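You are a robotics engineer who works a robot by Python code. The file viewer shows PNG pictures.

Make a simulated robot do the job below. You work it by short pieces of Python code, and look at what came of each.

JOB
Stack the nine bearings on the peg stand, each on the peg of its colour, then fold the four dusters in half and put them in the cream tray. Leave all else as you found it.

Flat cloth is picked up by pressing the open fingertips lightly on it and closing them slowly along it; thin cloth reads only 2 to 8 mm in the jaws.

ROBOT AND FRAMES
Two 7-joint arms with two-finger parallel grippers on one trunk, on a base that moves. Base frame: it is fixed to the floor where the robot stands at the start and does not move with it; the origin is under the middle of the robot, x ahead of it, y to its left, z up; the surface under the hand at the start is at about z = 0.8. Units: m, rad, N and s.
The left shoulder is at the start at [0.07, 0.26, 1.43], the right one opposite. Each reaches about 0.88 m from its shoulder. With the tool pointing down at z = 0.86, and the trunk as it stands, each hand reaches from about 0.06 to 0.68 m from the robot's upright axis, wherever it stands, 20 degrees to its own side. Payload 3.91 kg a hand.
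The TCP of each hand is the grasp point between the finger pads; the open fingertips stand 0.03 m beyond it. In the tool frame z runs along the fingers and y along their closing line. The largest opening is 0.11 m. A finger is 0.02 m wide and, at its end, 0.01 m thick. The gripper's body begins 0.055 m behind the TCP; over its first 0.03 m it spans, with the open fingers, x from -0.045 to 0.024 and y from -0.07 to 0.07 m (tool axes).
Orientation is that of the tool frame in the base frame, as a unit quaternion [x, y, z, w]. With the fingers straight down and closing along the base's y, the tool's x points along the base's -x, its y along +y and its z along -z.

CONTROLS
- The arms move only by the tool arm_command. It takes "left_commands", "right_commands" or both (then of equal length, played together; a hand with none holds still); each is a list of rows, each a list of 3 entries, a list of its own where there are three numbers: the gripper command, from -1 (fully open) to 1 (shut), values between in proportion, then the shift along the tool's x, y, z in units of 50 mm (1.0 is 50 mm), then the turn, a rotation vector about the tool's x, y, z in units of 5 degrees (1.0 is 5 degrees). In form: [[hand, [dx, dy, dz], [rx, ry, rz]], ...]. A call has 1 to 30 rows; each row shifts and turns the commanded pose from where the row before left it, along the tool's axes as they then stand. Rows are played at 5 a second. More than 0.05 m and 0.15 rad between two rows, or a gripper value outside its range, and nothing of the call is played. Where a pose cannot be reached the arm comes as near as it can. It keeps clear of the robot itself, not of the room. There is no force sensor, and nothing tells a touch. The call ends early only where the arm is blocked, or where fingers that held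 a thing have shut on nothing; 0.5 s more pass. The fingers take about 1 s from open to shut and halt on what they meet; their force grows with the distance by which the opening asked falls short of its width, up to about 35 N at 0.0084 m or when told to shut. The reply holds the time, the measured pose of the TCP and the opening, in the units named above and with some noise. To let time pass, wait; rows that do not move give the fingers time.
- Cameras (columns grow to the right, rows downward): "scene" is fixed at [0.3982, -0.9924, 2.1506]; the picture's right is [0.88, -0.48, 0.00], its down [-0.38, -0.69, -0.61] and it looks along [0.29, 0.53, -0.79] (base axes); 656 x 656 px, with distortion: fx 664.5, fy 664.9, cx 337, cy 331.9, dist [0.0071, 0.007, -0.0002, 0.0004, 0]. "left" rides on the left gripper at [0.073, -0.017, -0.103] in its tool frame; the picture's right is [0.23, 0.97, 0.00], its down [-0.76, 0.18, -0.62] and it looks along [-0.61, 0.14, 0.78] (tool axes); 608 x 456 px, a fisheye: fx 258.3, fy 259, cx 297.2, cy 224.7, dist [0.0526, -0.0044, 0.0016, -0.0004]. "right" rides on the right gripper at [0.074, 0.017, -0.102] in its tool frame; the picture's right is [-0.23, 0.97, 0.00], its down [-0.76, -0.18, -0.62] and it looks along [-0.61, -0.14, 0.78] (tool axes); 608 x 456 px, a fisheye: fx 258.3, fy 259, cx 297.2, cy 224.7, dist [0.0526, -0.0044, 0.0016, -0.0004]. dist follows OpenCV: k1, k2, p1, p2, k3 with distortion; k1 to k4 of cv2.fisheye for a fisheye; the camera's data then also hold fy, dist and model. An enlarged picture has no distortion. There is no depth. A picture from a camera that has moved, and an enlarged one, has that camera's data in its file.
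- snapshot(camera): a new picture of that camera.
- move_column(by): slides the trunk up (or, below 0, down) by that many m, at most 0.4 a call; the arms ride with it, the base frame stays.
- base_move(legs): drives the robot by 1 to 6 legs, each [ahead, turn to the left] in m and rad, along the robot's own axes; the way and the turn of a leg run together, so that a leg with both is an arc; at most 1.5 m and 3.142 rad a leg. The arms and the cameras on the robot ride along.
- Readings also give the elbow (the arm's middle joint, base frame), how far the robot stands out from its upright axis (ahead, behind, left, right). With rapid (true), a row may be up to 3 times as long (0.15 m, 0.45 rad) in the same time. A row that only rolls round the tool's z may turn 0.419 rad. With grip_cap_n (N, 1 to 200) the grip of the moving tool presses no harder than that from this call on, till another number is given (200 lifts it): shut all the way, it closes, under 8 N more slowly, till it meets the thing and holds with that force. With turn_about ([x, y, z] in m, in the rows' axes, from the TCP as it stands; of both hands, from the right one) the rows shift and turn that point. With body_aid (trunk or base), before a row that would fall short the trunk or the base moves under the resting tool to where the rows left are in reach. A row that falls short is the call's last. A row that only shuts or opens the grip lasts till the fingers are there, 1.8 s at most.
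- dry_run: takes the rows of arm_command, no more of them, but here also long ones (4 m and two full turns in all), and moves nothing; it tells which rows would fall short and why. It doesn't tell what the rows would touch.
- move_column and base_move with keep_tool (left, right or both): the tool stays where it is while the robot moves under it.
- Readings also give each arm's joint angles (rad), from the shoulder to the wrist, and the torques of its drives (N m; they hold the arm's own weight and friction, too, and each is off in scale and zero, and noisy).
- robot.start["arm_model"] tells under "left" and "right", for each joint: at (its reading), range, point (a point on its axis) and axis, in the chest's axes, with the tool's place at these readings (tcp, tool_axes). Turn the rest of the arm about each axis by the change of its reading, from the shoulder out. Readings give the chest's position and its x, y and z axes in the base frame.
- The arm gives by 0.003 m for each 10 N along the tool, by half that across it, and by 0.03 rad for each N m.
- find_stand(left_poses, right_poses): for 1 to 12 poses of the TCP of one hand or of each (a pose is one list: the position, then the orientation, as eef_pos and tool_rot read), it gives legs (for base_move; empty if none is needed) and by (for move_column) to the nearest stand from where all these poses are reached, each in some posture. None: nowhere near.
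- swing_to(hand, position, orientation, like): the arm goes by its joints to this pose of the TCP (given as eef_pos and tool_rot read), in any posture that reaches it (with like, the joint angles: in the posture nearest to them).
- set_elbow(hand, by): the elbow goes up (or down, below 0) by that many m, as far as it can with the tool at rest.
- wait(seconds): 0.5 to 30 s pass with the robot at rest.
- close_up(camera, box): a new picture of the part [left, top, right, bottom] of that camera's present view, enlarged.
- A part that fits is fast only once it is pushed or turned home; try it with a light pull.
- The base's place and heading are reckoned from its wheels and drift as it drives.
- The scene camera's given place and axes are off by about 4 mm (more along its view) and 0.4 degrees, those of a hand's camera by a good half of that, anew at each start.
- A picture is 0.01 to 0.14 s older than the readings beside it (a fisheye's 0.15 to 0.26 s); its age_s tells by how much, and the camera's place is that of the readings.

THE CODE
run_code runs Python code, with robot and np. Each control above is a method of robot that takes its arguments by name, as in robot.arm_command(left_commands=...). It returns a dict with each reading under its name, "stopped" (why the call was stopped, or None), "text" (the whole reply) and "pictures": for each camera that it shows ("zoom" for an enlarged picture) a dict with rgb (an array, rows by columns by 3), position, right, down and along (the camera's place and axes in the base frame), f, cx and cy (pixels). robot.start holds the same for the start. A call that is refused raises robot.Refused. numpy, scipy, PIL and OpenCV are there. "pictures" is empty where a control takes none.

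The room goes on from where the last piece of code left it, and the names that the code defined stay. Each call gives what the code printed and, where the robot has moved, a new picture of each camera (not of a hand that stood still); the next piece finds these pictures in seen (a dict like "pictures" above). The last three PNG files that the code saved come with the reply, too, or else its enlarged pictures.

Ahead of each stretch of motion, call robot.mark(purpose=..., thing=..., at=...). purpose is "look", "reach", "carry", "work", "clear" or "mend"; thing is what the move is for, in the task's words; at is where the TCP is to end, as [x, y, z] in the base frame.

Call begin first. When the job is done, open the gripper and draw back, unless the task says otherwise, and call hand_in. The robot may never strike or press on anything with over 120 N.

Request:
begin()

```text
The code runs in /workdir/runs/start0.
t: 0.0
left_eef_pos: [0.5506, 0.312, 0.9458]
left_tool_rot: [0.0, 1.0, 0.0, -0.001]
left_grip_width: 0.1101
left_joint angles: [0.417, 0.002, 0.257, 1.389, -0.429, -1.817, 0.182]
left_joint torques: [17.63, 2.14, 0.54, 7.37, -0.18, 0.19, -0.1]
left_elbow: [0.251, 0.269, 1.096]
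right_eef_pos: [0.6186, -0.2152, 1.0205]
right_tool_rot: [0.0, 1.0, 0.0, 0.001]
right_grip_width: 0.1101
right_joint angles: [0.635, -0.086, 0.087, 1.25, -0.38, -1.901, 0.342]
right_joint torques: [19.59, -2.12, -1.74, 5.45, -0.01, 0.1, -0.18]
right_elbow: [0.319, -0.23, 1.145]
trunk travel left (down, up): [-0.94, 0.0]
robot x, y, heading: [0.0032, 0.0027, 0.0]
stands out: [0.67, 0.28, 0.38, 0.32]
chest position: [0.0003, 0.0, 1.4299]
chest axes: [[1.0, 0.0, -0.0002], [0.0, 1.0, 0.0], [0.0002, 0.0, 1.0]]
at 0 s; pictures: scene, right, left
```

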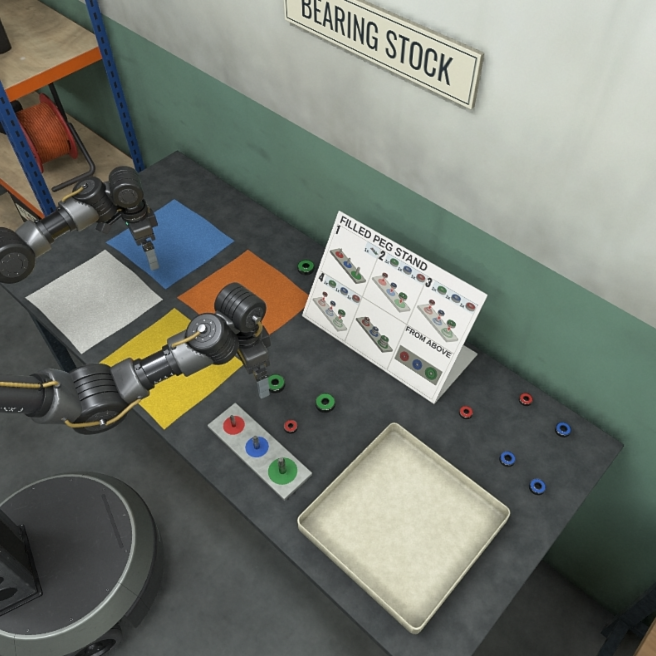

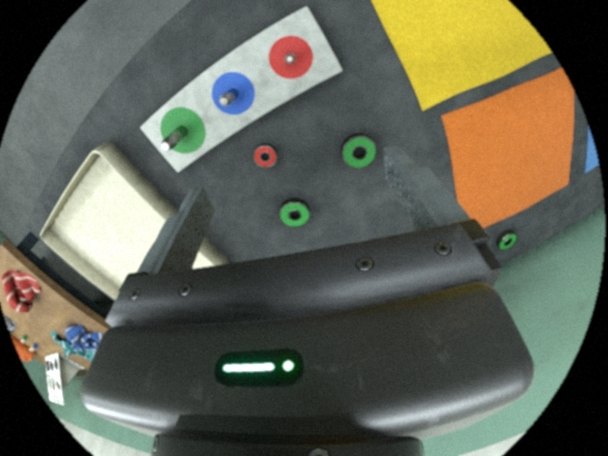

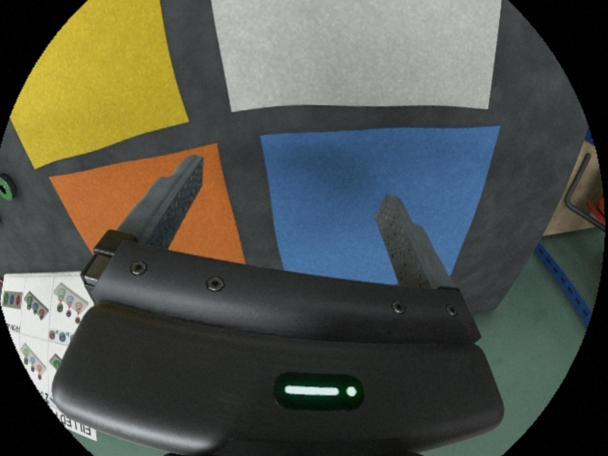

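```python
import numpy as np, cv2
from PIL import Image
print(robot.start.keys())
print(robot.start['arm_model'])
for k,v in robot.start['pictures'].items():
    print(k,{a:b for a,b in v.items() if a!='rgb'})
def cu(cam,box,name):
    r=robot.close_up(camera=cam,box=box)
    p=r['pictures']['zoom']
    Image.fromarray(p['rgb']).save(name+'.png')
    print(name,p['rgb'].shape,{a:b for a,b in p.items() if a!='rgb'})
    return p
z1=cu('scene',[295,205,495,405],'z1')
z2=cu('scene',[195,360,355,520],'z2')
z3=cu('scene',[440,370,590,520],'z3')
```

```text
dict_keys(['stopped', 'text', 't', 'left_eef_pos', 'left_tool_rot', 'left_grip_width', 'left_joint angles', 'left_joint torques', 'left_elbow', 'right_eef_pos', 'right_tool_rot', 'right_grip_width', 'right_joint angles', 'right_joint torques', 'right_elbow', 'trunk travel left (down, up)', 'robot x, y, heading', 'stands out', 'chest position', 'chest axes', 'pictures', 'arm_model'])
{'left': {'at': [0.41661, 0.00209, 0.25674, 1.38911, -0.42935, -1.81706, 0.18169], 'range': [[-1.15192, 2.96706], [-0.40143, 2.56563], [-2.56563, 2.56563], [0.03491, 2.51327], [-1.46608, 1.46608], [-2.00713, 2.00713], [-3.00197, 3.00197]], 'point': [[0.0697, 0.1877, 0.0001], [0.0697, 0.2601, 0.0001], [0.1157, 0.2603, -0.1037], [0.2504, 0.2688, -0.3337], [0.4766, 0.3255, -0.3127], [0.5505, 0.3119, -0.2939], [0.5505, 0.3119, -0.3489]], 'axis': [[0.0, -1.0, 0.0], [0.9144, 0.0, 0.4049], [-0.4049, -0.0022, 0.9144], [0.2331, -0.9672, 0.1009], [-0.2385, 0.0438, 0.9702], [-0.1806, -0.9836, 0.0], [0.0014, -0.0003, 1.0]], 'slides': [False, False, False, False, False, False, False], 'tcp': [0.5503, 0.312, -0.4839], 'tool_axes': [[-1.0, 0.0, 0.0014], [0.0, 1.0, 0.0003], [-0.0014, 0.0003, -1.0]]}, 'right': {'at': [0.63565, -0.08587, 0.08762, 1.24896, -0.38118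, -1.90066, 0.34261], 'range': [[-1.15192, 2.96706], [-0.40143, 2.56563], [-2.56563, 2.56563], [0.03491, 2.51327], [-1.46608, 1.46608], [-2.00713, 2.00713], [-3.00197, 3.00197]], 'point': [[0.0697, -0.1878, 0.0001], [0.0697, -0.2602, 0.0001], [0.1369, -0.2505, -0.0909], [0.3186, -0.2304, -0.2851], [0.549, -0.2399, -0.2444], [0.618, -0.2153, -0.2192], [0.6181, -0.2153, -0.2742]], 'axis': [[0.0, -1.0, 0.0], [-0.8046, 0.0, -0.5938], [0.5916, 0.0859, -0.8016], [-0.0197, -0.9925, -0.1208], [0.3063, 0.1091, -0.9457], [0.3359, -0.9419, 0.0001], [0.0013, 0.0003, -1.0]], 'slides': [False, False, False, False, False, False, False], 'tcp': [0.6183, -0.2153, -0.4092], 'tool_axes': [[-1.0, 0.0001, -0.0013], [0.0001, 1.0, 0.0003], [0.0013, 0.0003, -1.0]]}}
scene {'position': array([ 0.3982, -0.9924,  2.1506]), 'right': array([ 0.8761, -0.4821,  0.    ]), 'down': array([-0.3821, -0.6944, -0.6098]), 'along': array([ 0.294 ,  0.5343, -0.7926]), 'f': 664.5, 'cx': 337.0, 'cy': 331.9, 'fy': 664.9, 'dist': array([ 0.0071,  0.007 , -0.0002,  0.0004,  0.    ]), 'model': 'radial', 'age_s': 0.102}
right {'position': array([ 0.5445, -0.1982,  1.1232]), 'right': array([0.227 , 0.9739, 0.0016]), 'down': array([ 0.7608, -0.1784,  0.6239]), 'along': array([ 0.608 , -0.1405, -0.7814]), 'f': 258.3, 'cx': 297.2, 'cy': 224.7, 'fy': 259.0, 'dist': array([ 0.0526, -0.0044,  0.0016, -0.0004]), 'model': 'fisheye', 'age_s': 0.242}
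left {'position': array([0.478 , 0.2954, 1.0479]), 'right': array([-0.2277,  0.9737,  0.0016]), 'down': array([0.7623, 0.1773, 0.6225]), 'along': array([ 0.606 ,  0.143 , -0.7826]), 'f': 258.3, 'cx': 297.2, 'cy': 224.7, 'fy': 259.0, 'dist': array([ 0.0526, -0.0044,  0.0016, -0.0004]), 'model': 'fisheye', 'age_s': 0.196}
z1 (656, 656, 3) {'position': array([ 0.3982, -0.9924,  2.1506]), 'right': array([ 0.8761, -0.4821,  0.    ]), 'down': array([-0.3821, -0.6944, -0.6098]), 'along': array([ 0.294 ,  0.5343, -0.7926]), 'f': 2181.2, 'cx': 137.7, 'cy': 416.0, 'age_s': 0.102}
z2 (656, 656, 3) {'position': array([ 0.3982, -0.9924,  2.1506]), 'right': array([ 0.8761, -0.4821,  0.    ]), 'down': array([-0.3821, -0.6944, -0.6098]), 'along': array([ 0.294 ,  0.5343, -0.7926]), 'f': 2723.9, 'cx': 582.1, 'cy': -114.9, 'age_s': 0.102}
z3 (656, 656, 3) {'position': array([ 0.3982, -0.9924,  2.1506]), 'right': array([ 0.8761, -0.4821,  0.    ]), 'down': array([-0.3821, -0.6944, -0.6098]), 'along': array([ 0.294 ,  0.5343, -0.7926]), 'f': 2911.1, 'cx': -450.8, 'cy': -166.9, 'age_s': 0.102}
at 0 s; pictures: z1.png, z2.png, z3.png
```

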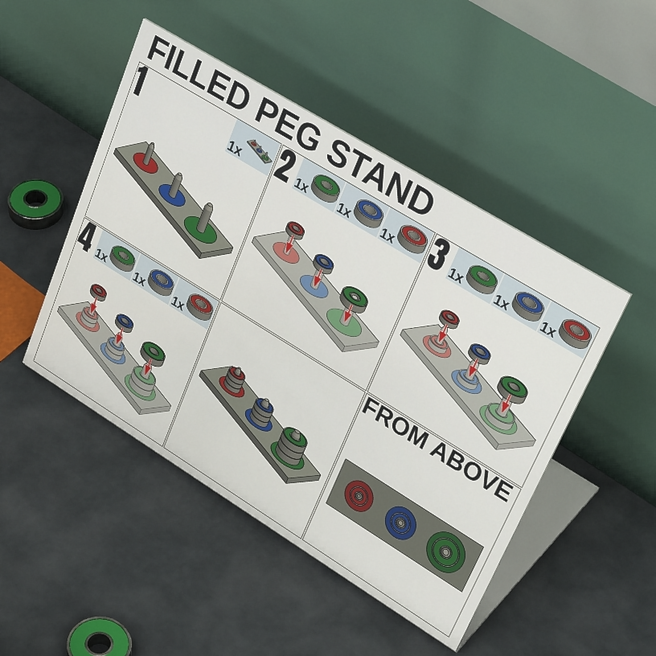

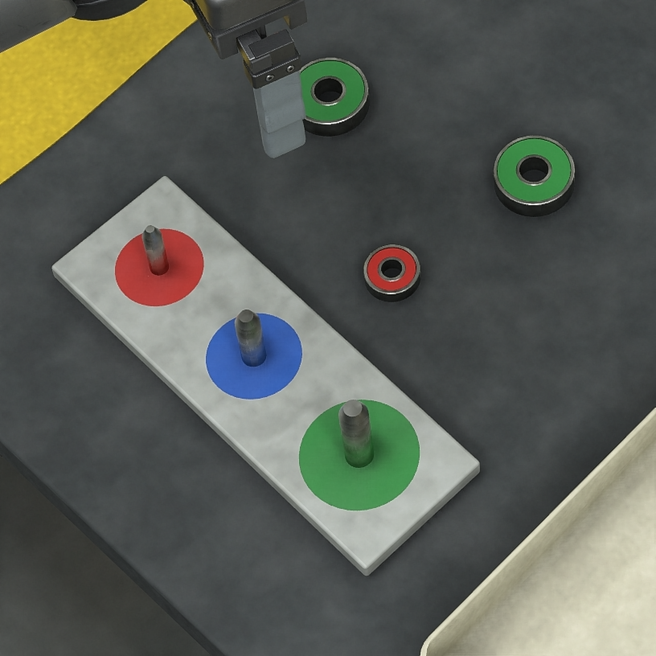

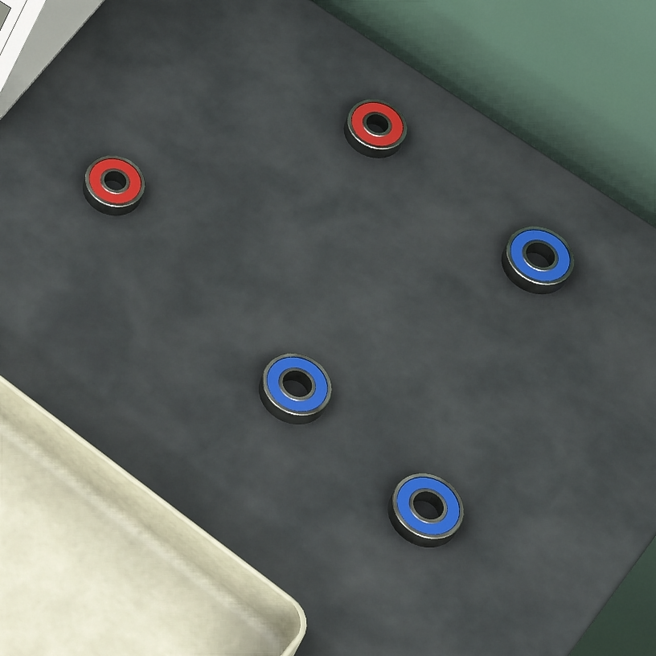

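```python
from scipy.spatial.transform import Rotation as Rot
from scipy.optimize import least_squares
np.set_printoptions(precision=4,suppress=True,linewidth=160)
def camR(p): return np.array([p['right'],p['down'],p['along']])
def ray(p,uv):
    uv=np.array(uv,float).reshape(-1,2)
    K=np.array([[p['f'],0,p['cx']],[0,p.get('fy',p['f']),p['cy']],[0,0,1]])
    m=p.get('model')
    if m=='fisheye':
        x=(uv[:,0]-K[0,2])/K[0,0]; y=(uv[:,1]-K[1,2])/K[1,1]
        td=np.hypot(x,y); th=td.copy(); k=p['dist']
        for _ in range(20):
            f=th*(1+k[0]*th**2+k[1]*th**4+k[2]*th**6+k[3]*th**8)-td
            df=1+3*k[0]*th**2+5*k[1]*th**4+7*k[2]*th**6+9*k[3]*th**8
            th-=f/df
        s=np.sin(th)/np.maximum(td,1e-9)
        d=np.c_[x*s,y*s,np.cos(th)]
    elif m=='radial':
        n=cv2.undistortPoints(uv.reshape(-1,1,2),K,np.array(p['dist'])).reshape(-1,2)
        d=np.c_[n,np.ones(len(n))]
    else:
        d=np.c_[(uv[:,0]-K[0,2])/K[0,0],(uv[:,1]-K[1,2])/K[1,1],np.ones(len(uv))]
    d=d@camR(p)
    return d/np.linalg.norm(d,axis=1,keepdims=True)
def onz(p,uv,z):
    d=ray(p,uv); o=np.array(p['position'])
    t=(z-o[2])/d[:,2]
    r=o+d*t[:,None]
    return r[0] if np.ndim(uv)==1 else r
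def proj(p,X):
    X1=np.array(X,float).reshape(-1,3)
    c=(X1-np.array(p['position']))@np.linalg.inv(camR(p))
    m=p.get('model'); fy=p.get('fy',p['f'])
    if m=='fisheye':
        r=np.hypot(c[:,0],c[:,1]); th=np.arctan2(r,c[:,2]); k=p['dist']
        td=th*(1+k[0]*th**2+k[1]*th**4+k[2]*th**6+k[3]*th**8)
        x=c[:,0]/np.maximum(r,1e-9)*td; y=c[:,1]/np.maximum(r,1e-9)*td
    else:
        x=c[:,0]/c[:,2]; y=c[:,1]/c[:,2]
        if m=='radial':
            k=p['dist']; r2=x*x+y*y; g=1+k[0]*r2+k[1]*r2**2+k[4]*r2**3
            x,y=x*g+2*k[2]*x*y+k[3]*(r2+2*x*x), y*g+k[2]*(r2+2*y*y)+2*k[3]*x*y
    uv=np.c_[p['f']*x+p['cx'],fy*y+p['cy']]
    return uv[0] if np.ndim(X)==1 else uv
def tri(lst):
    A=np.zeros((3,3));b=np.zeros(3);L=[]
    for p,uv in lst:
        d=ray(p,uv)[0];o=np.array(p['position']);M=np.eye(3)-np.outer(d,d);A+=M;b+=M@o;L.append((M,o))
    X=np.linalg.solve(A,b)
    return X,[float(np.linalg.norm(M@(X-o))) for M,o in L]
def ortho(p,x0,x1,y0,y1,z,res,name=None,grid=0.1):
    # picture: up = +x, left = +y
    xs=np.arange(x1,x0,-res); ys=np.arange(y1,y0,-res)
    Xg,Yg=np.meshgrid(xs,ys,indexing='ij')
    uv=proj(p,np.c_[Xg.ravel(),Yg.ravel(),np.full(Xg.size,z)]).astype(np.float32)
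    im=cv2.remap(p['rgb'],uv[:,0].reshape(Xg.shape),uv[:,1].reshape(Xg.shape),cv2.INTER_CUBIC)
    raw=im.copy()
    if grid:
        for x in np.arange(np.ceil(x0/grid)*grid,x1,grid):
            r=int(round((x1-x)/res)); cv2.line(im,(0,r),(im.shape[1],r),(255,0,255),1); cv2.putText(im,'%.2f'%x,(2,r-2),0,0.4,(255,255,255),1)
        for y in np.arange(np.ceil(y0/grid)*grid,y1,grid):
            c=int(round((y1-y)/res)); cv2.line(im,(c,0),(c,im.shape[0]),(255,0,255),1); cv2.putText(im,'%.2f'%y,(c+2,12),0,0.4,(255,255,255),1)
        im=cv2.addWeighted(im,0.5,raw,0.5,0)
    if name: Image.fromarray(im).save(name+'.png')
    return raw
S0=robot.start['pictures']
ortho(S0['scene'],0.1,1.2,-1.0,0.8,0.8,0.0015,'o1')
z4=cu('scene',[15,170,325,480],'z4')
z5=cu('right',[120,0,400,250],'z5')
```

```text
z4 (656, 656, 3) {'position': array([ 0.3982, -0.9924,  2.1506]), 'right': array([ 0.8761, -0.4821,  0.    ]), 'down': array([-0.3821, -0.6944, -0.6098]), 'along': array([ 0.294 ,  0.5343, -0.7926]), 'f': 1407.6, 'cx': 681.2, 'cy': 342.4, 'age_s': 0.102}
z5 (608, 608, 3) {'position': array([ 0.5445, -0.1982,  1.1232]), 'right': array([0.227 , 0.9739, 0.0016]), 'down': array([ 0.7608, -0.1784,  0.6239]), 'along': array([ 0.608 , -0.1405, -0.7814]), 'f': 374.7, 'cx': 404.3, 'cy': 538.4, 'age_s': 0.242}
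at 0 s; pictures: o1.png, z4.png, z5.png
```

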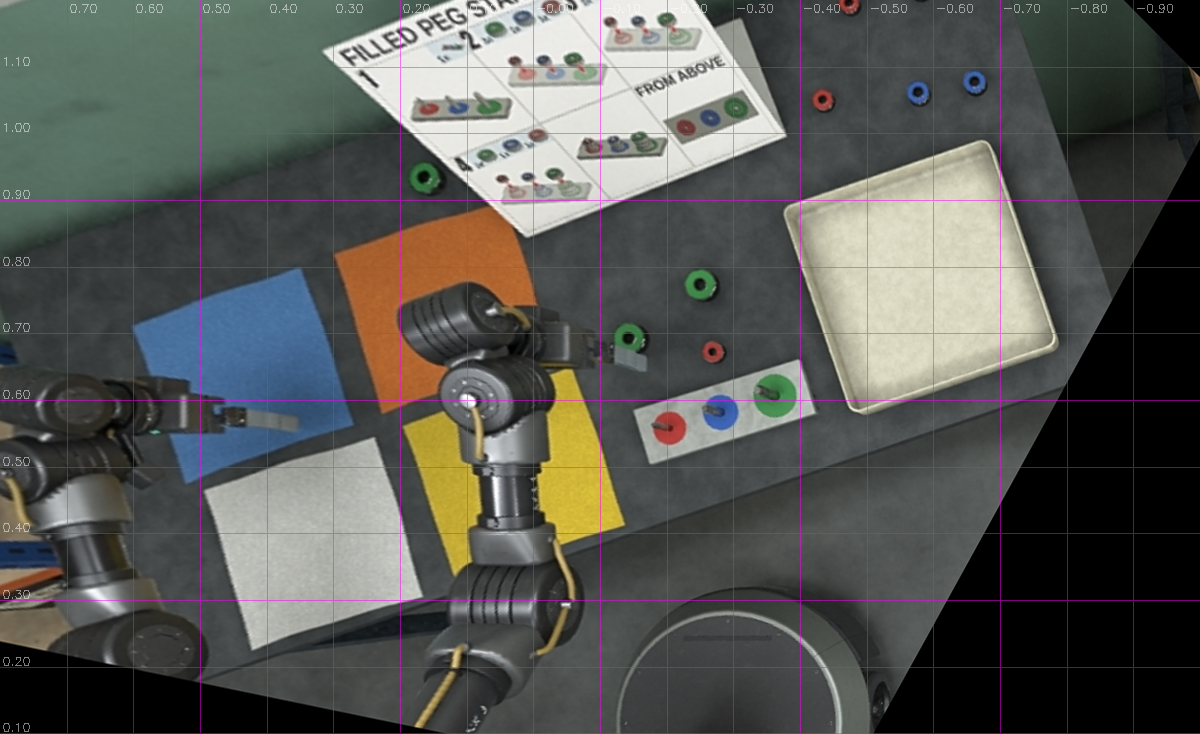

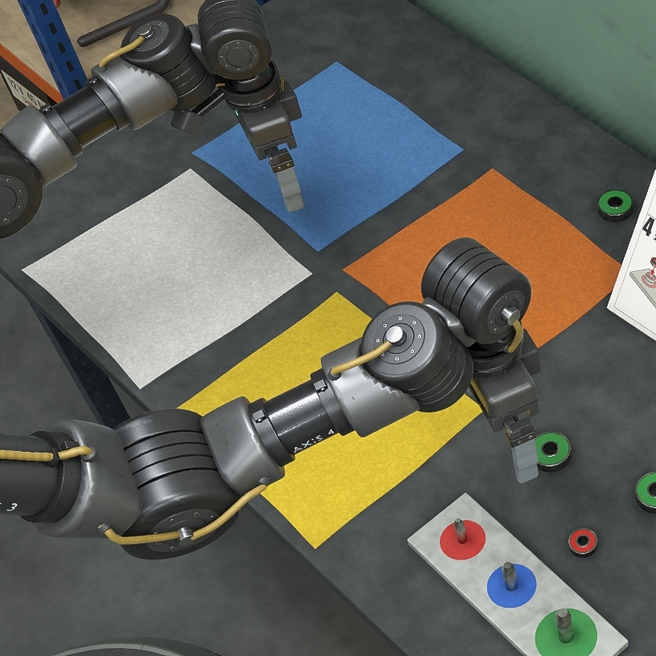

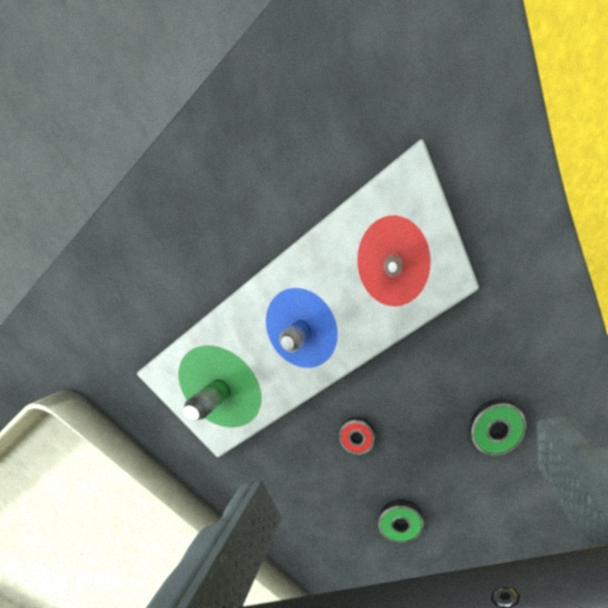

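```python
def cu(cam,box,name=None,pr=False):
    r=robot.close_up(camera=cam,box=[int(round(b)) for b in box])
    p=r['pictures']['zoom']
    if name: Image.fromarray(p['rgb']).save(name+'.png')
    if pr: print(name,p['rgb'].shape,{a:b for a,b in p.items() if a!='rgb'})
    return p
a1=cu('scene',[205,395,315,505],'a1',1)
a2=cu('right',[140,20,330,210],'a2',1)
a3=cu('scene',[0,440,216,656],'a3',1)
```

```text
a1 (656, 656, 3) {'position': array([ 0.3982, -0.9924,  2.1506]), 'right': array([ 0.8761, -0.4821,  0.    ]), 'down': array([-0.3821, -0.6944, -0.6098]), 'along': array([ 0.294 ,  0.5343, -0.7926]), 'f': 3962.6, 'cx': 787.0, 'cy': -375.9, 'age_s': 0.102}
a2 (608, 608, 3) {'position': array([ 0.5445, -0.1982,  1.1232]), 'right': array([0.227 , 0.9739, 0.0016]), 'down': array([ 0.7608, -0.1784,  0.6239]), 'along': array([ 0.608 , -0.1405, -0.7814]), 'f': 572.9, 'cx': 505.8, 'cy': 640.5, 'age_s': 0.242}
a3 (656, 656, 3) {'position': array([ 0.3982, -0.9924,  2.1506]), 'right': array([ 0.8761, -0.4821,  0.    ]), 'down': array([-0.3821, -0.6944, -0.6098]), 'along': array([ 0.294 ,  0.5343, -0.7926]), 'f': 2021.7, 'cx': 1023.4, 'cy': -327.9, 'age_s': 0.102}
at 0 s; pictures: a1.png, a2.png, a3.png
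```

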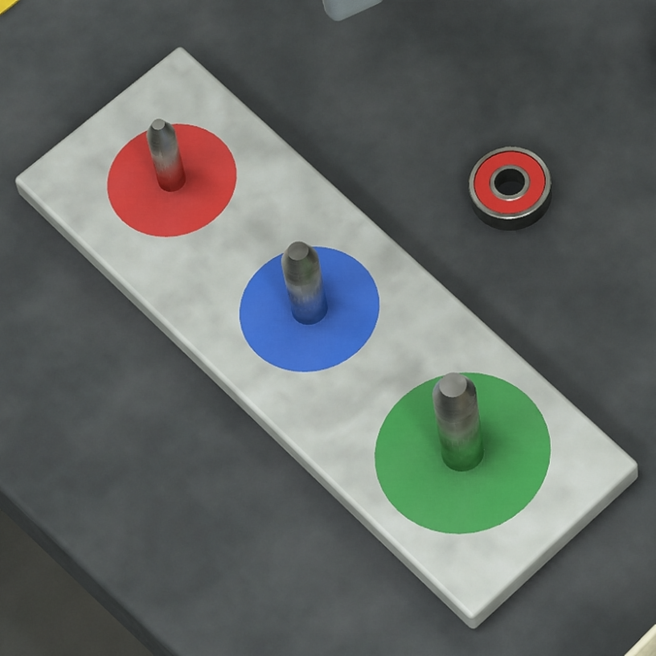

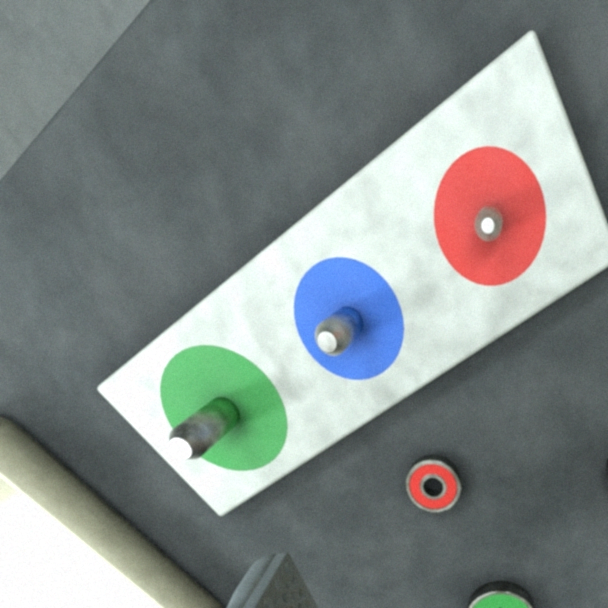

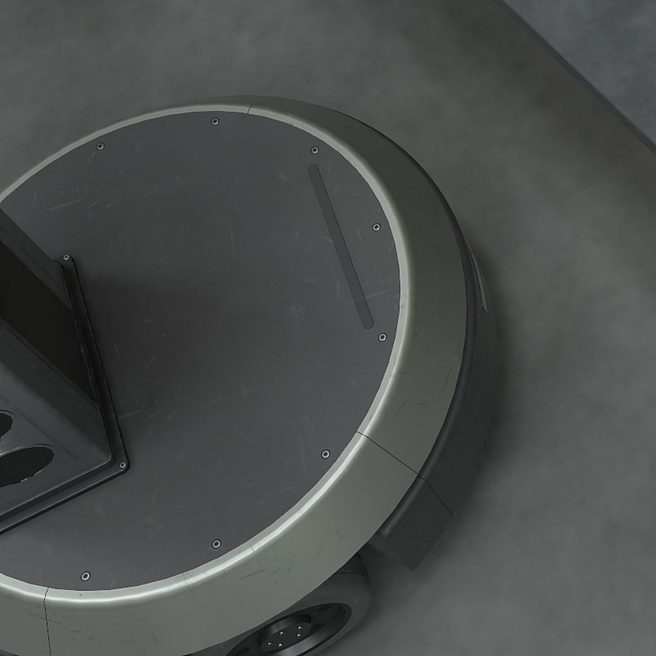

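```python
def cmask(rgb,col):
    f=cv2.GaussianBlur(rgb,(0,0),0.8).astype(float); r,g,b=f[...,0],f[...,1],f[...,2]
    if col=='r': return r-np.maximum(g,b)
    if col=='g': return g-np.maximum(r,b)
    if col=='b': return b-np.maximum(r,g)
def blob_contours(p,col,near=None,minA=150,frac=0.5):
    m=cmask(p['rgb'],col)
    if near is not None:
        u,v=int(near[0]),int(near[1]); rr=int(near[2]) if len(near)>2 else 60
        w=m[max(v-rr,0):v+rr,max(u-rr,0):u+rr]
    else: w=m
    hi=np.percentile(w[w>18],70)
    big=cv2.resize(m.astype(np.float32),None,fx=3,fy=3,interpolation=cv2.INTER_LINEAR)
    b=(big>hi*frac).astype(np.uint8)
    cs,h=cv2.findContours(b,cv2.RETR_CCOMP,cv2.CHAIN_APPROX_NONE)
    out=[]
    for i,c in enumerate(cs):
        if h[0][i][3]==-1 and cv2.contourArea(c)>minA*9:
            holes=[cs[j] for j in range(len(cs)) if h[0][j][3]==i]
            holes=sorted(holes,key=cv2.contourArea,reverse=True)
            o=(c.reshape(-1,2)+0.5)/3-0.5
            hh=(holes[0].reshape(-1,2)+0.5)/3-0.5 if holes else None
            out.append((o,hh))
    if near is not None:
        out.sort(key=lambda t:np.linalg.norm(t[0].mean(0)-np.array(near[:2])))
    return out
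def fitc(P,fs=0.0002):
    P=P[:,:2]; c0=P.mean(0); r0=np.linalg.norm(P-c0,axis=1).mean()
    f=lambda q:np.linalg.norm(P-q[:2],axis=1)-q[2]
    s=least_squares(f,[*c0,r0],loss='cauchy',f_scale=fs,x_scale=0.001)
    return s.x,np.median(abs(f(s.x)))
for col in 'rbg':
    near1={'r':(172,180),'b':(310,308),'g':(462,452)}[col]
    near2={'r':(490,215),'b':(348,318),'g':(222,407)}[col]
    c1=blob_contours(a1,col,near1)[0][0]; c2=blob_contours(a2,col,near2)[0][0]
    for z in (0.80,0.81,0.82):
        print(col,z,fitc(onz(a1,c1,z)),fitc(onz(a2,c2,z)))
for n,u1,u2 in [('r',(158,124),(488,225)),('b',(298,249),(327,342)),('g',(453,384),(180,448)),('c1',(180,48),None),('c2',(16,181),(533,32)),('c3',(473,620),(98,388)),('c4',(637,468),(221,515)),('rb',(510,182),(433,486))]:
    if u2: print(n,tri([(a1,u1),(a2,u2)]))
for z in (0.2,0.25,0.3):
    print(z,onz(a3,[(67,257),(123,465),(400,270),(215,108),(150,585),(465,320)],z))
```

```text
r 0.8 (array([ 0.5587, -0.2051,  0.0249]), np.float64(5.25133374376964e-05)) (array([ 0.5557, -0.2079,  0.0253]), np.float64(3.675762648824854e-05))
r 0.81 (array([ 0.5575, -0.2109,  0.0247]), np.float64(5.1983294120865053e-05)) (array([ 0.5553, -0.2076,  0.0245]), np.float64(3.561456942149932e-05))
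r 0.82 (array([ 0.5563, -0.2167,  0.0245]), np.float64(5.1452930112209916e-05)) (array([ 0.555 , -0.2073,  0.0237]), np.float64(3.4550464403360764e-05))
b 0.8 (array([ 0.5822, -0.2816,  0.0264]), np.float64(5.1993635283190814e-05)) (array([ 0.5795, -0.2864,  0.0269]), np.float64(3.91218483563327e-05))
b 0.81 (array([ 0.5809, -0.2868,  0.0262]), np.float64(5.158359694240611e-05)) (array([ 0.5784, -0.2836,  0.026 ]), np.float64(3.7922618309867845e-05))
b 0.82 (array([ 0.5795, -0.2921,  0.026 ]), np.float64(5.122215973423633e-05)) (array([ 0.5774, -0.2809,  0.0252]), np.float64(3.674284562256436e-05))
g 0.8 (array([ 0.6073, -0.3629,  0.0325]), np.float64(6.038369532736926e-05)) (array([ 0.6049, -0.3697,  0.0331]), np.float64(6.885800070434434e-05))
g 0.81 (array([ 0.6057, -0.3676,  0.0322]), np.float64(5.991069209367039e-05)) (array([ 0.603 , -0.3644,  0.032 ]), np.float64(6.683870586778745e-05))
g 0.82 (array([ 0.6042, -0.3722,  0.032 ]), np.float64(5.9466043525413514e-05)) (array([ 0.6011, -0.3591,  0.031 ]), np.float64(6.458787370274346e-05))
r (array([ 0.5569, -0.2077,  0.8467]), [0.0013722884794366544, 0.0013722884794365267])
b (array([ 0.5804, -0.2846,  0.8514]), [0.0013801366066658691, 0.001380136606665888])
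g (array([ 0.605 , -0.3661,  0.8608]), [0.0014377621633561836, 0.0014377621633561606])
c2 (array([ 0.504 , -0.1776,  0.8029]), [0.0015452669510392781, 0.001545266951039155])
c3 (array([ 0.5796, -0.426 ,  0.8044]), [0.0015695192890881771, 0.0015695192890879963])
c4 (array([ 0.6595, -0.4018,  0.8038]), [0.0007432912722466791, 0.0007432912722470465])
rb (array([ 0.6719, -0.2711,  0.8023]), [0.001002450419853804, 0.0010024504198537414])
0.2 [[-0.0668  0.1378  0.2   ]
 [-0.067  -0.0912  0.2   ]
 [ 0.2195 -0.0349  0.2   ]
 [ 0.1054  0.2263  0.2   ]
 [-0.0712 -0.2088  0.2   ]
 [ 0.2591 -0.114   0.2   ]]
0.25 [[-0.0549  0.1088  0.25  ]
 [-0.055  -0.1143  0.25  ]
 [ 0.224  -0.0594  0.25  ]
 [ 0.1129  0.1951  0.25  ]
 [-0.0592 -0.2289  0.25  ]
 [ 0.2627 -0.1365  0.25  ]]
0.3 [[-0.043   0.0799  0.3   ]
 [-0.0431 -0.1374  0.3   ]
 [ 0.2286 -0.084   0.3   ]
 [ 0.1204  0.1638  0.3   ]
 [-0.0472 -0.249   0.3   ]
 [ 0.2663 -0.159   0.3   ]]
at 0 s; pictures: none, as the robot has not moved
```

```python
BP={'g1':(276,382),'g2':(325,401),'r1':(291,426),'g3':(306,266),'r2':(466,412),'r3':(526,399),'b1':(508,458),'b2':(538,486),'b3':(563,428)}
B0={}; BZ={}
TH=np.radians(18.0)
def uv(X): 
    X=np.array(X); return np.stack([X[...,0]*np.cos(TH)+X[...,1]*np.sin(TH),-X[...,0]*np.sin(TH)+X[...,1]*np.cos(TH)],-1)
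def xy(u,v): return np.array([u*np.cos(TH)-v*np.sin(TH),u*np.sin(TH)+v*np.cos(TH)])
tiles=[]
for n,(u,v) in BP.items():
    p=cu('scene',[u-30,v-30,u+30,v+30]); BZ[n]=p
    o,h=blob_contours(p,n[0],(328,328,120))[0]
    c,e=fitc(onz(p,o,0.805)); ci=fitc(onz(p,h,0.805))[0] if h is not None else None
    B0[n]=c[:2]; print(n,c,'%.5f'%e,ci,uv(c))
    tiles.append(p['rgb'][178:478,178:478])
Image.fromarray(np.vstack([np.hstack(tiles[i*3:i*3+3]) for i in range(3)])).save('t.png')
tr=cu('scene',[290,415,520,645],'tray')
```

```text
g1 [ 0.6928 -0.1467  0.0212] 0.00005 [ 0.6927 -0.1469  0.0104] [ 0.6136 -0.3536]
g2 [ 0.7731 -0.2532  0.0212] 0.00004 [ 0.773  -0.2533  0.0104] [ 0.657  -0.4797]
r1 [ 0.6722 -0.272   0.0136] 0.00002 [ 0.6721 -0.2722  0.0079] [ 0.5552 -0.4664]
g3 [0.9332 0.1592 0.0212] 0.00004 [0.9331 0.159  0.0104] [ 0.9368 -0.1369]
r2 [ 1.0491 -0.4362  0.0136] 0.00002 [ 1.049  -0.4363  0.0079] [ 0.863 -0.739]
r3 [ 1.1944 -0.4755  0.0136] 0.00002 [ 1.1942 -0.4756  0.008 ] [ 0.989  -0.8213]
b1 [ 1.0603 -0.5788  0.0151] 0.00002 [ 1.0602 -0.5789  0.0094] [ 0.8295 -0.8781]
b2 [ 1.0761 -0.6632  0.0151] 0.00002 [ 1.0759 -0.6633  0.0094] [ 0.8184 -0.9633]
b3 [ 1.2181 -0.5806  0.0151] 0.00002 [ 1.218  -0.5807  0.0094] [ 0.9791 -0.9286]
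at 0 s; pictures: t.png, tray.png
```

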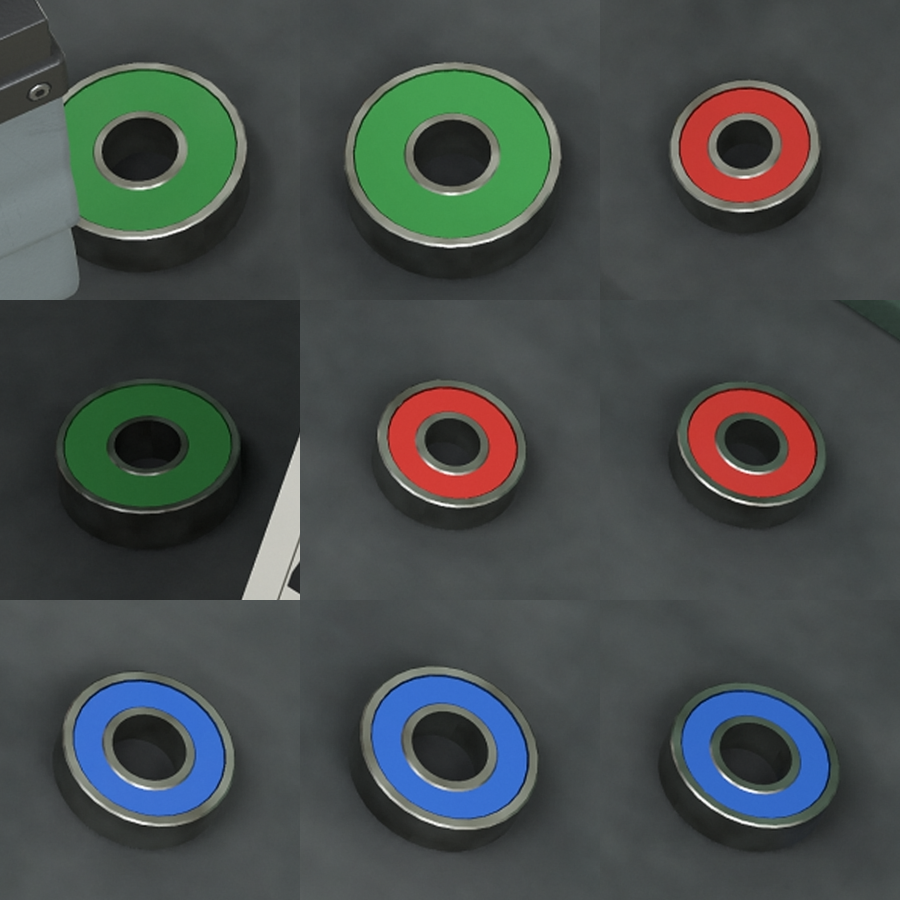

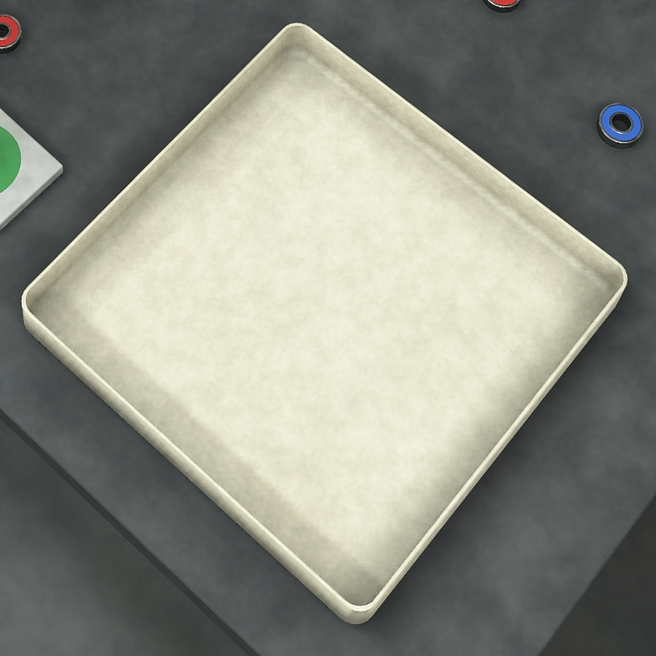

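```python
AM=robot.start['arm_model']
ST=dict(robot.start)
def upd(r):
    for k,v in r.items():
        if k not in('pictures',): ST[k]=v
    return r
def fk(h,q,full=False):
    m=AM[h]; R=np.eye(3); t=np.zeros(3); pts=[]; axs=[]
    for i in range(7):
        p=np.array(m['point'][i]); a=np.array(m['axis'][i]); a=a/np.linalg.norm(a)
        pts.append(R@p+t); axs.append(R@a)
        Ri=Rot.from_rotvec(a*(q[i]-m['at'][i])).as_matrix()
        t=R@(p-Ri@p)+t; R=R@Ri
    P=R@np.array(m['tcp'])+t; Rt=R@np.array(m['tool_axes']).T
    return (P,Rt,np.array(pts),np.array(axs)) if full else (P,Rt)
def ik(h,P,R,q0,it=60):
    q=np.array(q0,float); rg=np.array(AM[h]['range'])
    for _ in range(it):
        p,r,pts,ax=fk(h,q,True)
        e=np.r_[P-p,0.3*Rot.from_matrix(R@r.T).as_rotvec()]
        if np.linalg.norm(e)<2e-4: break
        J=np.vstack([np.cross(ax,p-pts).T,0.3*ax.T])
        dq=J.T@np.linalg.solve(J@J.T+1e-4*np.eye(6),e)
        s=max(1,abs(dq).max()/0.3); q=np.clip(q+dq/s,rg[:,0]+0.03,rg[:,1]-0.03)
    return q,np.linalg.norm(e)
def Rz(a): return Rot.from_euler('z',a).as_matrix()
RD=np.diag([-1.,1,-1])
def Rtool(yaw,lean=0,roll=0):
    # yaw: heading of -x_tool; lean>0: the fingers point ahead (toward -x_tool); roll about tool x
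    return Rz(yaw)@RD@Rot.from_euler('y',-lean).as_matrix()@Rot.from_euler('x',roll).as_matrix()
print(Rtool(0,0.3))
def pose(h): return np.array(ST[h+'_eef_pos']),Rot.from_quat(ST[h+'_tool_rot']).as_matrix()
def torows(P0,R0,path):
    rows=[];P=P0;R=R0
    for Pn,Rn,g in path:
        rows.append([float(g),list(map(float,R.T@(Pn-P)/0.05)),list(map(float,np.degrees(Rot.from_matrix(R.T@Rn).as_rotvec())/5))])
        P,R=Pn,Rn
    return rows
def Q(R): return list(map(float,Rot.from_matrix(R).as_quat()))
zt=0.795
def PZ(n,z=0.83): return np.r_[B0[n],z]
PEG0={'r':np.array([0.5569,-0.2077]),'b':np.array([0.5804,-0.2846]),'g':np.array([0.605,-0.3661])}
poses=[list(PZ(n))+Q(Rtool(TH)) for n in ('r2','r3','b1','b2','b3')]+[list(np.r_[PEG0[c],0.9])+Q(Rtool(TH)) for c in 'rbg']
r=robot.find_stand(right_poses=poses); print(r['text'])
r=robot.find_stand(left_poses=[list(PZ('g3'))+Q(Rtool(0))]); print(r['text'])
P,R=pose('right')
r=robot.dry_run(right_commands=torows(P,R,[(np.array([0.25,-0.1,0.9]),R,-1),(np.array([0.2,0,0.9]),R,-1),(np.array([0.2,0.0,1.1]),R,-1),(np.array([0.1,0.0,1.1]),R,-1)])); print(r['text']); print(r.keys())
```

```text
[[-0.9553  0.      0.2955]
 [ 0.      1.      0.    ]
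 [-0.2955  0.     -0.9553]]
legs: [[0.0, -0.862], [0.6915, 0.0], [0.0, 1.909]]
by: -0.2
legs: [[0.0, -0.197], [0.3824, 0.0], [0.0, 0.197]]
by: -0.2
right hand would fall short: row 1, 2, 3, 4 (row 1: the arm would meet the robot's body; short by 0.323 m and 0.0 rad; no clear posture reaches the last pose from here; it does with the base -0.45 m ahead and 0.0 to the left; with body_aid the robot looks for a place from which the rows are in reach)
dict_keys(['stopped', 'text', 'right hand would fall short', 'pictures'])
at 0 s; pictures: scene
```

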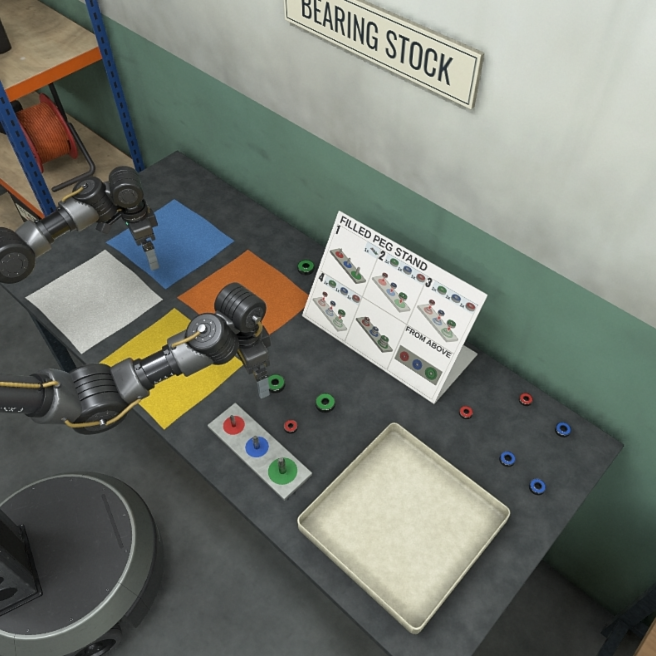

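```python
def lin(P0,R0,P1,R1,g=-1,step=0.03,astep=0.1):
    rv=Rot.from_matrix(R0.T@R1).as_rotvec()
    n=max(1,int(np.ceil(max(np.linalg.norm(P1-P0)/step,np.linalg.norm(rv)/astep))))
    return [(P0+(P1-P0)*k/n,R0@Rot.from_rotvec(rv*k/n).as_matrix(),g) for k in range(1,n+1)]
def dry(h,path):
    P,R=pose(h)
    r=robot.dry_run(**{h+'_commands':torows(P,R,path)})
    return r['text']
P,R=pose('right')
for tgt in [(0.25,-0.1,0.9),(0.2,-0.26,0.9),(0.1,-0.26,0.9),(0.2,0.0,1.05),(0.25,0.15,1.05),(0.3,-0.26,1.1),(0.15,-0.26,1.1)]:
    pa=lin(P,R,np.array(tgt),R,step=0.025)
    print(tgt,len(pa),dry('right',pa)[:420]); print()
```

```text
(0.25, -0.1, 0.9) 17 right hand would fall short: row 4, 5, 6, 7, 8, 9, 10, 11, 12, 13, 14, 15, 16, 17 (row 4: the arm would meet the robot's body; short by 0.019 m and 0.0 rad; another posture of the arm reaches the last pose; with body_aid the robot looks for a place from which the rows are in reach)

(0.2, -0.26, 0.9) 18 right hand would fall short: row 2, 3, 4, 5, 6, 7, 8, 9, 10, 11, 12, 13, 14, 15, 16, 17, 18 (row 2: the arm would meet the robot's body; short by 0.011 m and 0.0 rad; another posture of the arm reaches the last pose; with body_aid the robot looks for a place from which the rows are in reach)

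(0.1, -0.26, 0.9) 22 right hand would fall short: row 2, 3, 4, 5, 6, 7, 8, 9, 10, 11, 12, 13, 14, 15, 16, 17, 18, 19, 20, 21, 22 (row 2: the arm would meet the robot's body; short by 0.011 m and 0.0 rad; another posture of the arm reaches the last pose; with body_aid the robot looks for a place from which the rows are in reach)

(0.2, 0.0, 1.05) 19 right hand would fall short: row 2, 3, 4, 5, 6, 7, 8, 9, 10, 11, 12, 13, 14, 15, 16, 17, 18, 19 (row 2: the arm would meet the robot's body; short by 0.011 m and 0.0 rad; another posture of the arm reaches the last pose; with body_aid the robot looks for a place from which the rows are in reach)

(0.25, 0.15, 1.05) 21 right hand would fall short: row 3, 4, 5, 6, 7, 8, 9, 10, 11, 12, 13, 14, 15, 16, 17, 18, 19, 20, 21 (row 3: the arm would meet the robot's body; short by 0.011 m and 0.0 rad; the last pose is in reach with the trunk moved by -0.4 m; with body_aid the robot looks for a place from which the rows are in reach)

(0.3, -0.26, 1.1) 14 right hand would fall short: row 2, 3, 4, 5, 6, 7, 8, 9, 10, 11, 12, 13, 14 (row 2: the arm would meet the robot's body; short by 0.024 m and 0.0 rad; the last pose is in reach with the trunk moved by -0.35 m; with body_aid the robot looks for a place from which the rows are in reach)

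(0.15, -0.26, 1.1) 20 right hand would fall short: row 2, 3, 4, 5, 6, 7, 8, 9, 10, 11, 12, 13, 14, 15, 16, 17, 18, 19, 20 (row 2: the arm would meet the robot's body; short by 0.024 m and 0.0 rad; the last pose is in reach with the trunk moved by -0.45 m; with body_aid the robot looks for a place from which the rows are in reach)
at 0 s; pictures: scene
```

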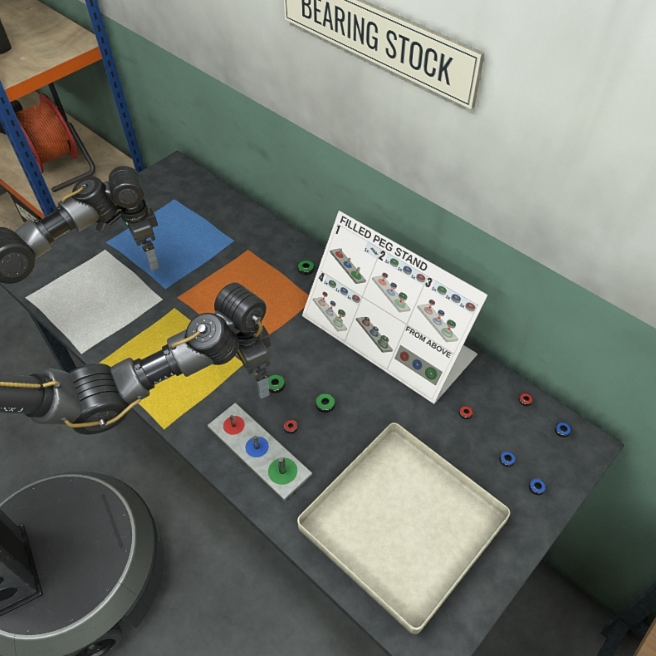

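```python
import re
def dshort(h,path):
    t=dry(h,path)
    m=re.search(r'\(row.*',t)
    return (m.group(0)[:150] if m else t[:100])
P,R=pose('right')
for yaw,lean in [(0,0.35),(0,0.6),(1.57,0),(-1.57,0),(0.8,0),(-0.8,0),(2.6,0)]:
    R1=Rtool(yaw,lean)
    for tgt in [(0.25,-0.1,0.9),(0.2,-0.26,0.9),(0.3,-0.26,1.1)]:
        pa=lin(P,R,P,R1,astep=0.4); n0=len(pa); pa+=lin(P,R1,np.array(tgt),R1,step=0.025)
        print(yaw,lean,tgt,n0,len(pa),dshort('right',pa))
```

```text
0 0.35 (0.25, -0.1, 0.9) 1 18 every row is in reach
0 0.35 (0.2, -0.26, 0.9) 1 19 every row is in reach
0 0.35 (0.3, -0.26, 1.1) 1 15 (row 6: the arm would meet the robot's body; short by 0.016 m and 0.0 rad; the last pose is in reach with the trunk moved by -0.4 m; with body_aid the
0 0.6 (0.25, -0.1, 0.9) 2 19 every row is in reach
0 0.6 (0.2, -0.26, 0.9) 2 20 every row is in reach
0 0.6 (0.3, -0.26, 1.1) 2 16 (row 13: joint 4 at its end (1 is at the shoulder); short by 0.012 m and 0.0 rad; the last pose is in reach with the trunk moved by -0.45 m; with body
1.57 0 (0.25, -0.1, 0.9) 4 21 (row 1: the arm would meet the robot's body; short by 0.0 m and 0.122 rad; another posture of the arm reaches the last pose; with body_aid the robot l
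1.57 0 (0.2, -0.26, 0.9) 4 22 (row 1: the arm would meet the robot's body; short by 0.0 m and 0.122 rad; another posture of the arm reaches the last pose; with body_aid the robot l
1.57 0 (0.3, -0.26, 1.1) 4 18 (row 1: the arm would meet the robot's body; short by 0.0 m and 0.122 rad; the last pose is in reach with the trunk moved by -0.35 m; with body_aid th
-1.57 0 (0.25, -0.1, 0.9) 4 21 every row is in reach
-1.57 0 (0.2, -0.26, 0.9) 4 22 every row is in reach
-1.57 0 (0.3, -0.26, 1.1) 4 18 (row 6: joint 6 at its end (1 is at the shoulder); short by 0.005 m and 0.0 rad; the last pose is in reach with the trunk moved by -0.35 m; with body_
0.8 0 (0.25, -0.1, 0.9) 3 20 (row 2: the arm would meet the robot's body; short by 0.0 m and 0.279 rad; another posture of the arm reaches the last pose; with body_aid the robot l
0.8 0 (0.2, -0.26, 0.9) 3 21 (row 2: the arm would meet the robot's body; short by 0.0 m and 0.279 rad; another posture of the arm reaches the last pose; with body_aid the robot l
0.8 0 (0.3, -0.26, 1.1) 3 17 (row 2: the arm would meet the robot's body; short by 0.0 m and 0.279 rad; the last pose is in reach with the trunk moved by -0.35 m; with body_aid th
-0.8 0 (0.25, -0.1, 0.9) 3 20 every row is in reach
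-0.8 0 (0.2, -0.26, 0.9) 3 21 every row is in reach
-0.8 0 (0.3, -0.26, 1.1) 3 17 (row 5: joint 6 at its end (1 is at the shoulder); short by 0.003 m and 0.0 rad; the last pose is in reach with the trunk moved by -0.35 m; with body_
2.6 0 (0.25, -0.1, 0.9) 7 24 (row 1: the arm would meet the robot's body; short by 0.0 m and 0.122 rad; another posture of the arm reaches the last pose; with body_aid the robot l
2.6 0 (0.2, -0.26, 0.9) 7 25 (row 1: the arm would meet the robot's body; short by 0.0 m and 0.122 rad; another posture of the arm reaches the last pose; with body_aid the robot l
2.6 0 (0.3, -0.26, 1.1) 7 21 (row 1: the arm would meet the robot's body; short by 0.0 m and 0.122 rad; the last pose is in reach with the trunk moved by -0.35 m; with body_aid th
at 0 s; pictures: scene
```

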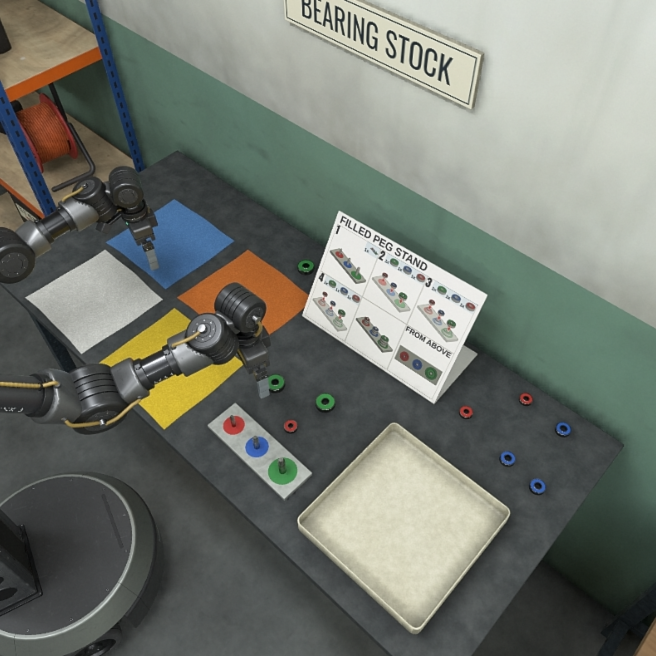

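```python
def ik6(h,P,R,q0,fix=1,it=80):
    q=np.array(q0,float); idx=[i for i in range(7) if i!=fix]
    for _ in range(it):
        p,r,pts,ax=fk(h,q,True)
        e=np.r_[P-p,0.3*Rot.from_matrix(R@r.T).as_rotvec()]
        if np.linalg.norm(e)<2e-4: break
        J=np.vstack([np.cross(ax,p-pts).T,0.3*ax.T])[:,idx]
        dq=J.T@np.linalg.solve(J@J.T+1e-4*np.eye(6),e)
        q[idx]+=dq/max(1,abs(dq).max()/0.3); q[3]=max(q[3],0.035)
    return q,np.linalg.norm(e)
def toch(st,drop,P,R):
    # st: base x,y,heading
    Rb=Rz(st[2]); return Rb.T@(P-np.array([st[0],st[1],1.43-drop])),Rb.T@R
def stuv(u,v,hd): return np.r_[xy(u,v),TH+np.radians(hd)]
def scan(h,st,drop,P,R,q2s=(0,0.3,0.6,0.9,1.2)):
    Pc,Rc=toch(st,drop,P,R); q=np.array(AM[h]['at']); out=[]
    for q2 in q2s:
        q[1]=q2; q,e=ik6(h,Pc,Rc,q); el=fk(h,q,True)[2][3]
        out.append((q.copy(),e,el))
    return Pc,out
def show(h,st,drop,name,P,R,q2s=(0,0.3,0.6,0.9)):
    Pc,out=scan(h,st,drop,P,R,q2s)
    print(name,Pc.round(2),' | '.join(('%s ez%.2f'%(np.array2string(q,precision=2,separator=','),el[2]+1.43-drop) if e<1e-3 else 'X%.3f'%e) for q,e,el in out))
st=stuv(0.19,-0.72,55)
for drop in (0.06,0.1):
    print('drop',drop)
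    for n in ('r3','b3','b2','r2','g1','r1'): show('right',st,drop,n,PZ(n,0.827),Rtool(TH),(0,0.4,0.8))
    for c in 'rg': show('right',st,drop,'peg'+c,np.r_[PEG0[c],0.92],Rtool(TH),(0,0.4,0.8))
    show('right',st,drop,'mid',np.r_[xy(0.65,-0.75),0.93],Rtool(TH),(0,0.4,0.8))
    show('left',st,drop,'pegg',np.r_[PEG0['g'],0.92],Rtool(TH+1.2),(0,0.4,0.8))
```

```text
drop 0.06
r3 [ 0.38 -0.71 -0.54] X0.153 | X0.024 | [ 0.39, 0.8 , 0.44, 0.5 ,-1.02,-1.03, 1.12] ez1.15
b3 [ 0.28 -0.77 -0.54] X0.168 | X0.042 | [ 0.18, 0.8 , 0.87, 0.56,-0.93,-1.16, 0.77] ez1.13
b2 [ 0.16 -0.65 -0.54] X0.052 | [ 0.29, 0.4 , 1.98, 1.16,-1.9 ,-2.02, 0.91] ez1.04 | [ 0.6 , 0.8 , 3.24, 0.75,-2.58,-3.21, 0.39] ez1.13
r2 [ 0.37 -0.56 -0.54] X0.049 | [ 0.28, 0.4 , 0.88, 1.09,-1.75,-1.54, 1.77] ez1.05 | [ 0.14, 0.8 , 0.03, 1.23,-1.45,-0.78, 2.18] ez1.11
g1 [ 0.54 -0.14 -0.54] [ 0.58, 0.  ,-0.24, 0.95,-1.2 ,-1.43, 2.35] ez1.07 | X0.084 | X0.229
r1 [ 0.42 -0.15 -0.54] [ 0.06, 0.  ,-0.34, 1.68, 0.12,-1.74, 1.18] ez0.99 | X0.086 | X0.254
pegr [ 0.45 -0.02 -0.45] [ 0.55, 0.  ,-1.15, 1.54, 1.2 ,-2.11, 0.9 ] ez1.05 | X0.172 | X0.341
pegg [ 0.31 -0.12 -0.45] [-0.12, 0.  ,-0.46, 2.17,-0.11,-2.07, 1.52] ez0.99 | X0.007 | X0.197
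mid [ 0.24 -0.39 -0.44] [-0.31, 0.  , 0.44, 2.34, 0.27,-2.08, 0.3 ] ez1.00 | [-0.4 , 0.4 , 0.01, 2.35, 0.85,-2.07, 0.33] ez1.04 | [-0.28, 0.8 ,-0.52, 2.35, 1.45,-2.05, 0.35] ez1.10
pegg [ 0.31 -0.12 -0.45] X0.075 | X0.261 | X0.478
drop 0.1
r3 [ 0.38 -0.71 -0.5 ] X0.154 | X0.024 | X0.082
b3 [ 0.28 -0.77 -0.5 ] X0.169 | X0.041 | [ 0.18, 0.8 , 0.99, 0.68,-1.15,-1.31, 0.93] ez1.09
b2 [ 0.16 -0.65 -0.5 ] X0.057 | [-0.18, 0.4 , 0.78, 1.52, 1.34,-1.99,-1.13] ez0.99 | [-0.36, 0.8 , 0.11, 1.27, 2.14,-2.57,-1.28] ez1.07
r2 [ 0.37 -0.56 -0.5 ] X0.038 | [ 1.01, 0.4 , 2.62, 0.93,-2.5 ,-3.13, 0.92] ez1.13 | [ 0.91, 0.8 , 3.94, 0.74,-3.43,-3.5 ,-0.19] ez1.14
g1 [ 0.54 -0.14 -0.5 ] X0.019 | X0.148 | X0.306
r1 [ 0.42 -0.15 -0.5 ] [ 0.08, 0.  ,-0.34, 1.8 , 0.09,-1.87, 1.22] ez0.96 | X0.045 | X0.218
pegr [ 0.45 -0.02 -0.41] [ 0.51, 0.  ,-1.01, 1.69, 0.85,-2.16, 1.14] ez1.01 | X0.136 | X0.308
pegg [ 0.31 -0.12 -0.41] [-0.06, 0.  ,-0.5 , 2.26,-0.05,-2.21, 1.5 ] ez0.95 | X0.002 | X0.165
mid [ 0.24 -0.39 -0.4 ] [-0.25, 0.  , 0.5 , 2.44, 0.19,-2.23, 0.32] ez0.96 | [-0.38, 0.4 , 0.09, 2.45, 0.72,-2.21, 0.41] ez1.00 | [-0.32, 0.8 ,-0.38, 2.47, 1.24,-2.15, 0.49] ez1.06
pegg [ 0.31 -0.12 -0.41] X0.081 | X0.275 | X0.431
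at 0 s; pictures: none, as the robot has not moved
```

```python
ortho(S0['right'],0.0,1.6,-2.0,0.3,0.8,0.003,'o2',grid=0.2)
l1=cu('left',[0,240,160,456],'l1')
l2=cu('right',[0,120,200,420],'l2')
print(uv(onz(S0['scene'],[(650,645),(624,446),(178,151),(474,655),(380,655)],0.795)))
```

```text
[[ 0.6935 -1.2915]
 [ 1.04   -1.0515]
 [ 1.0197  0.5313]
 [ 0.4522 -1.0613]
 [ 0.3317 -0.9333]]
at 0 s; pictures: o2.png, l1.png, l2.png
```

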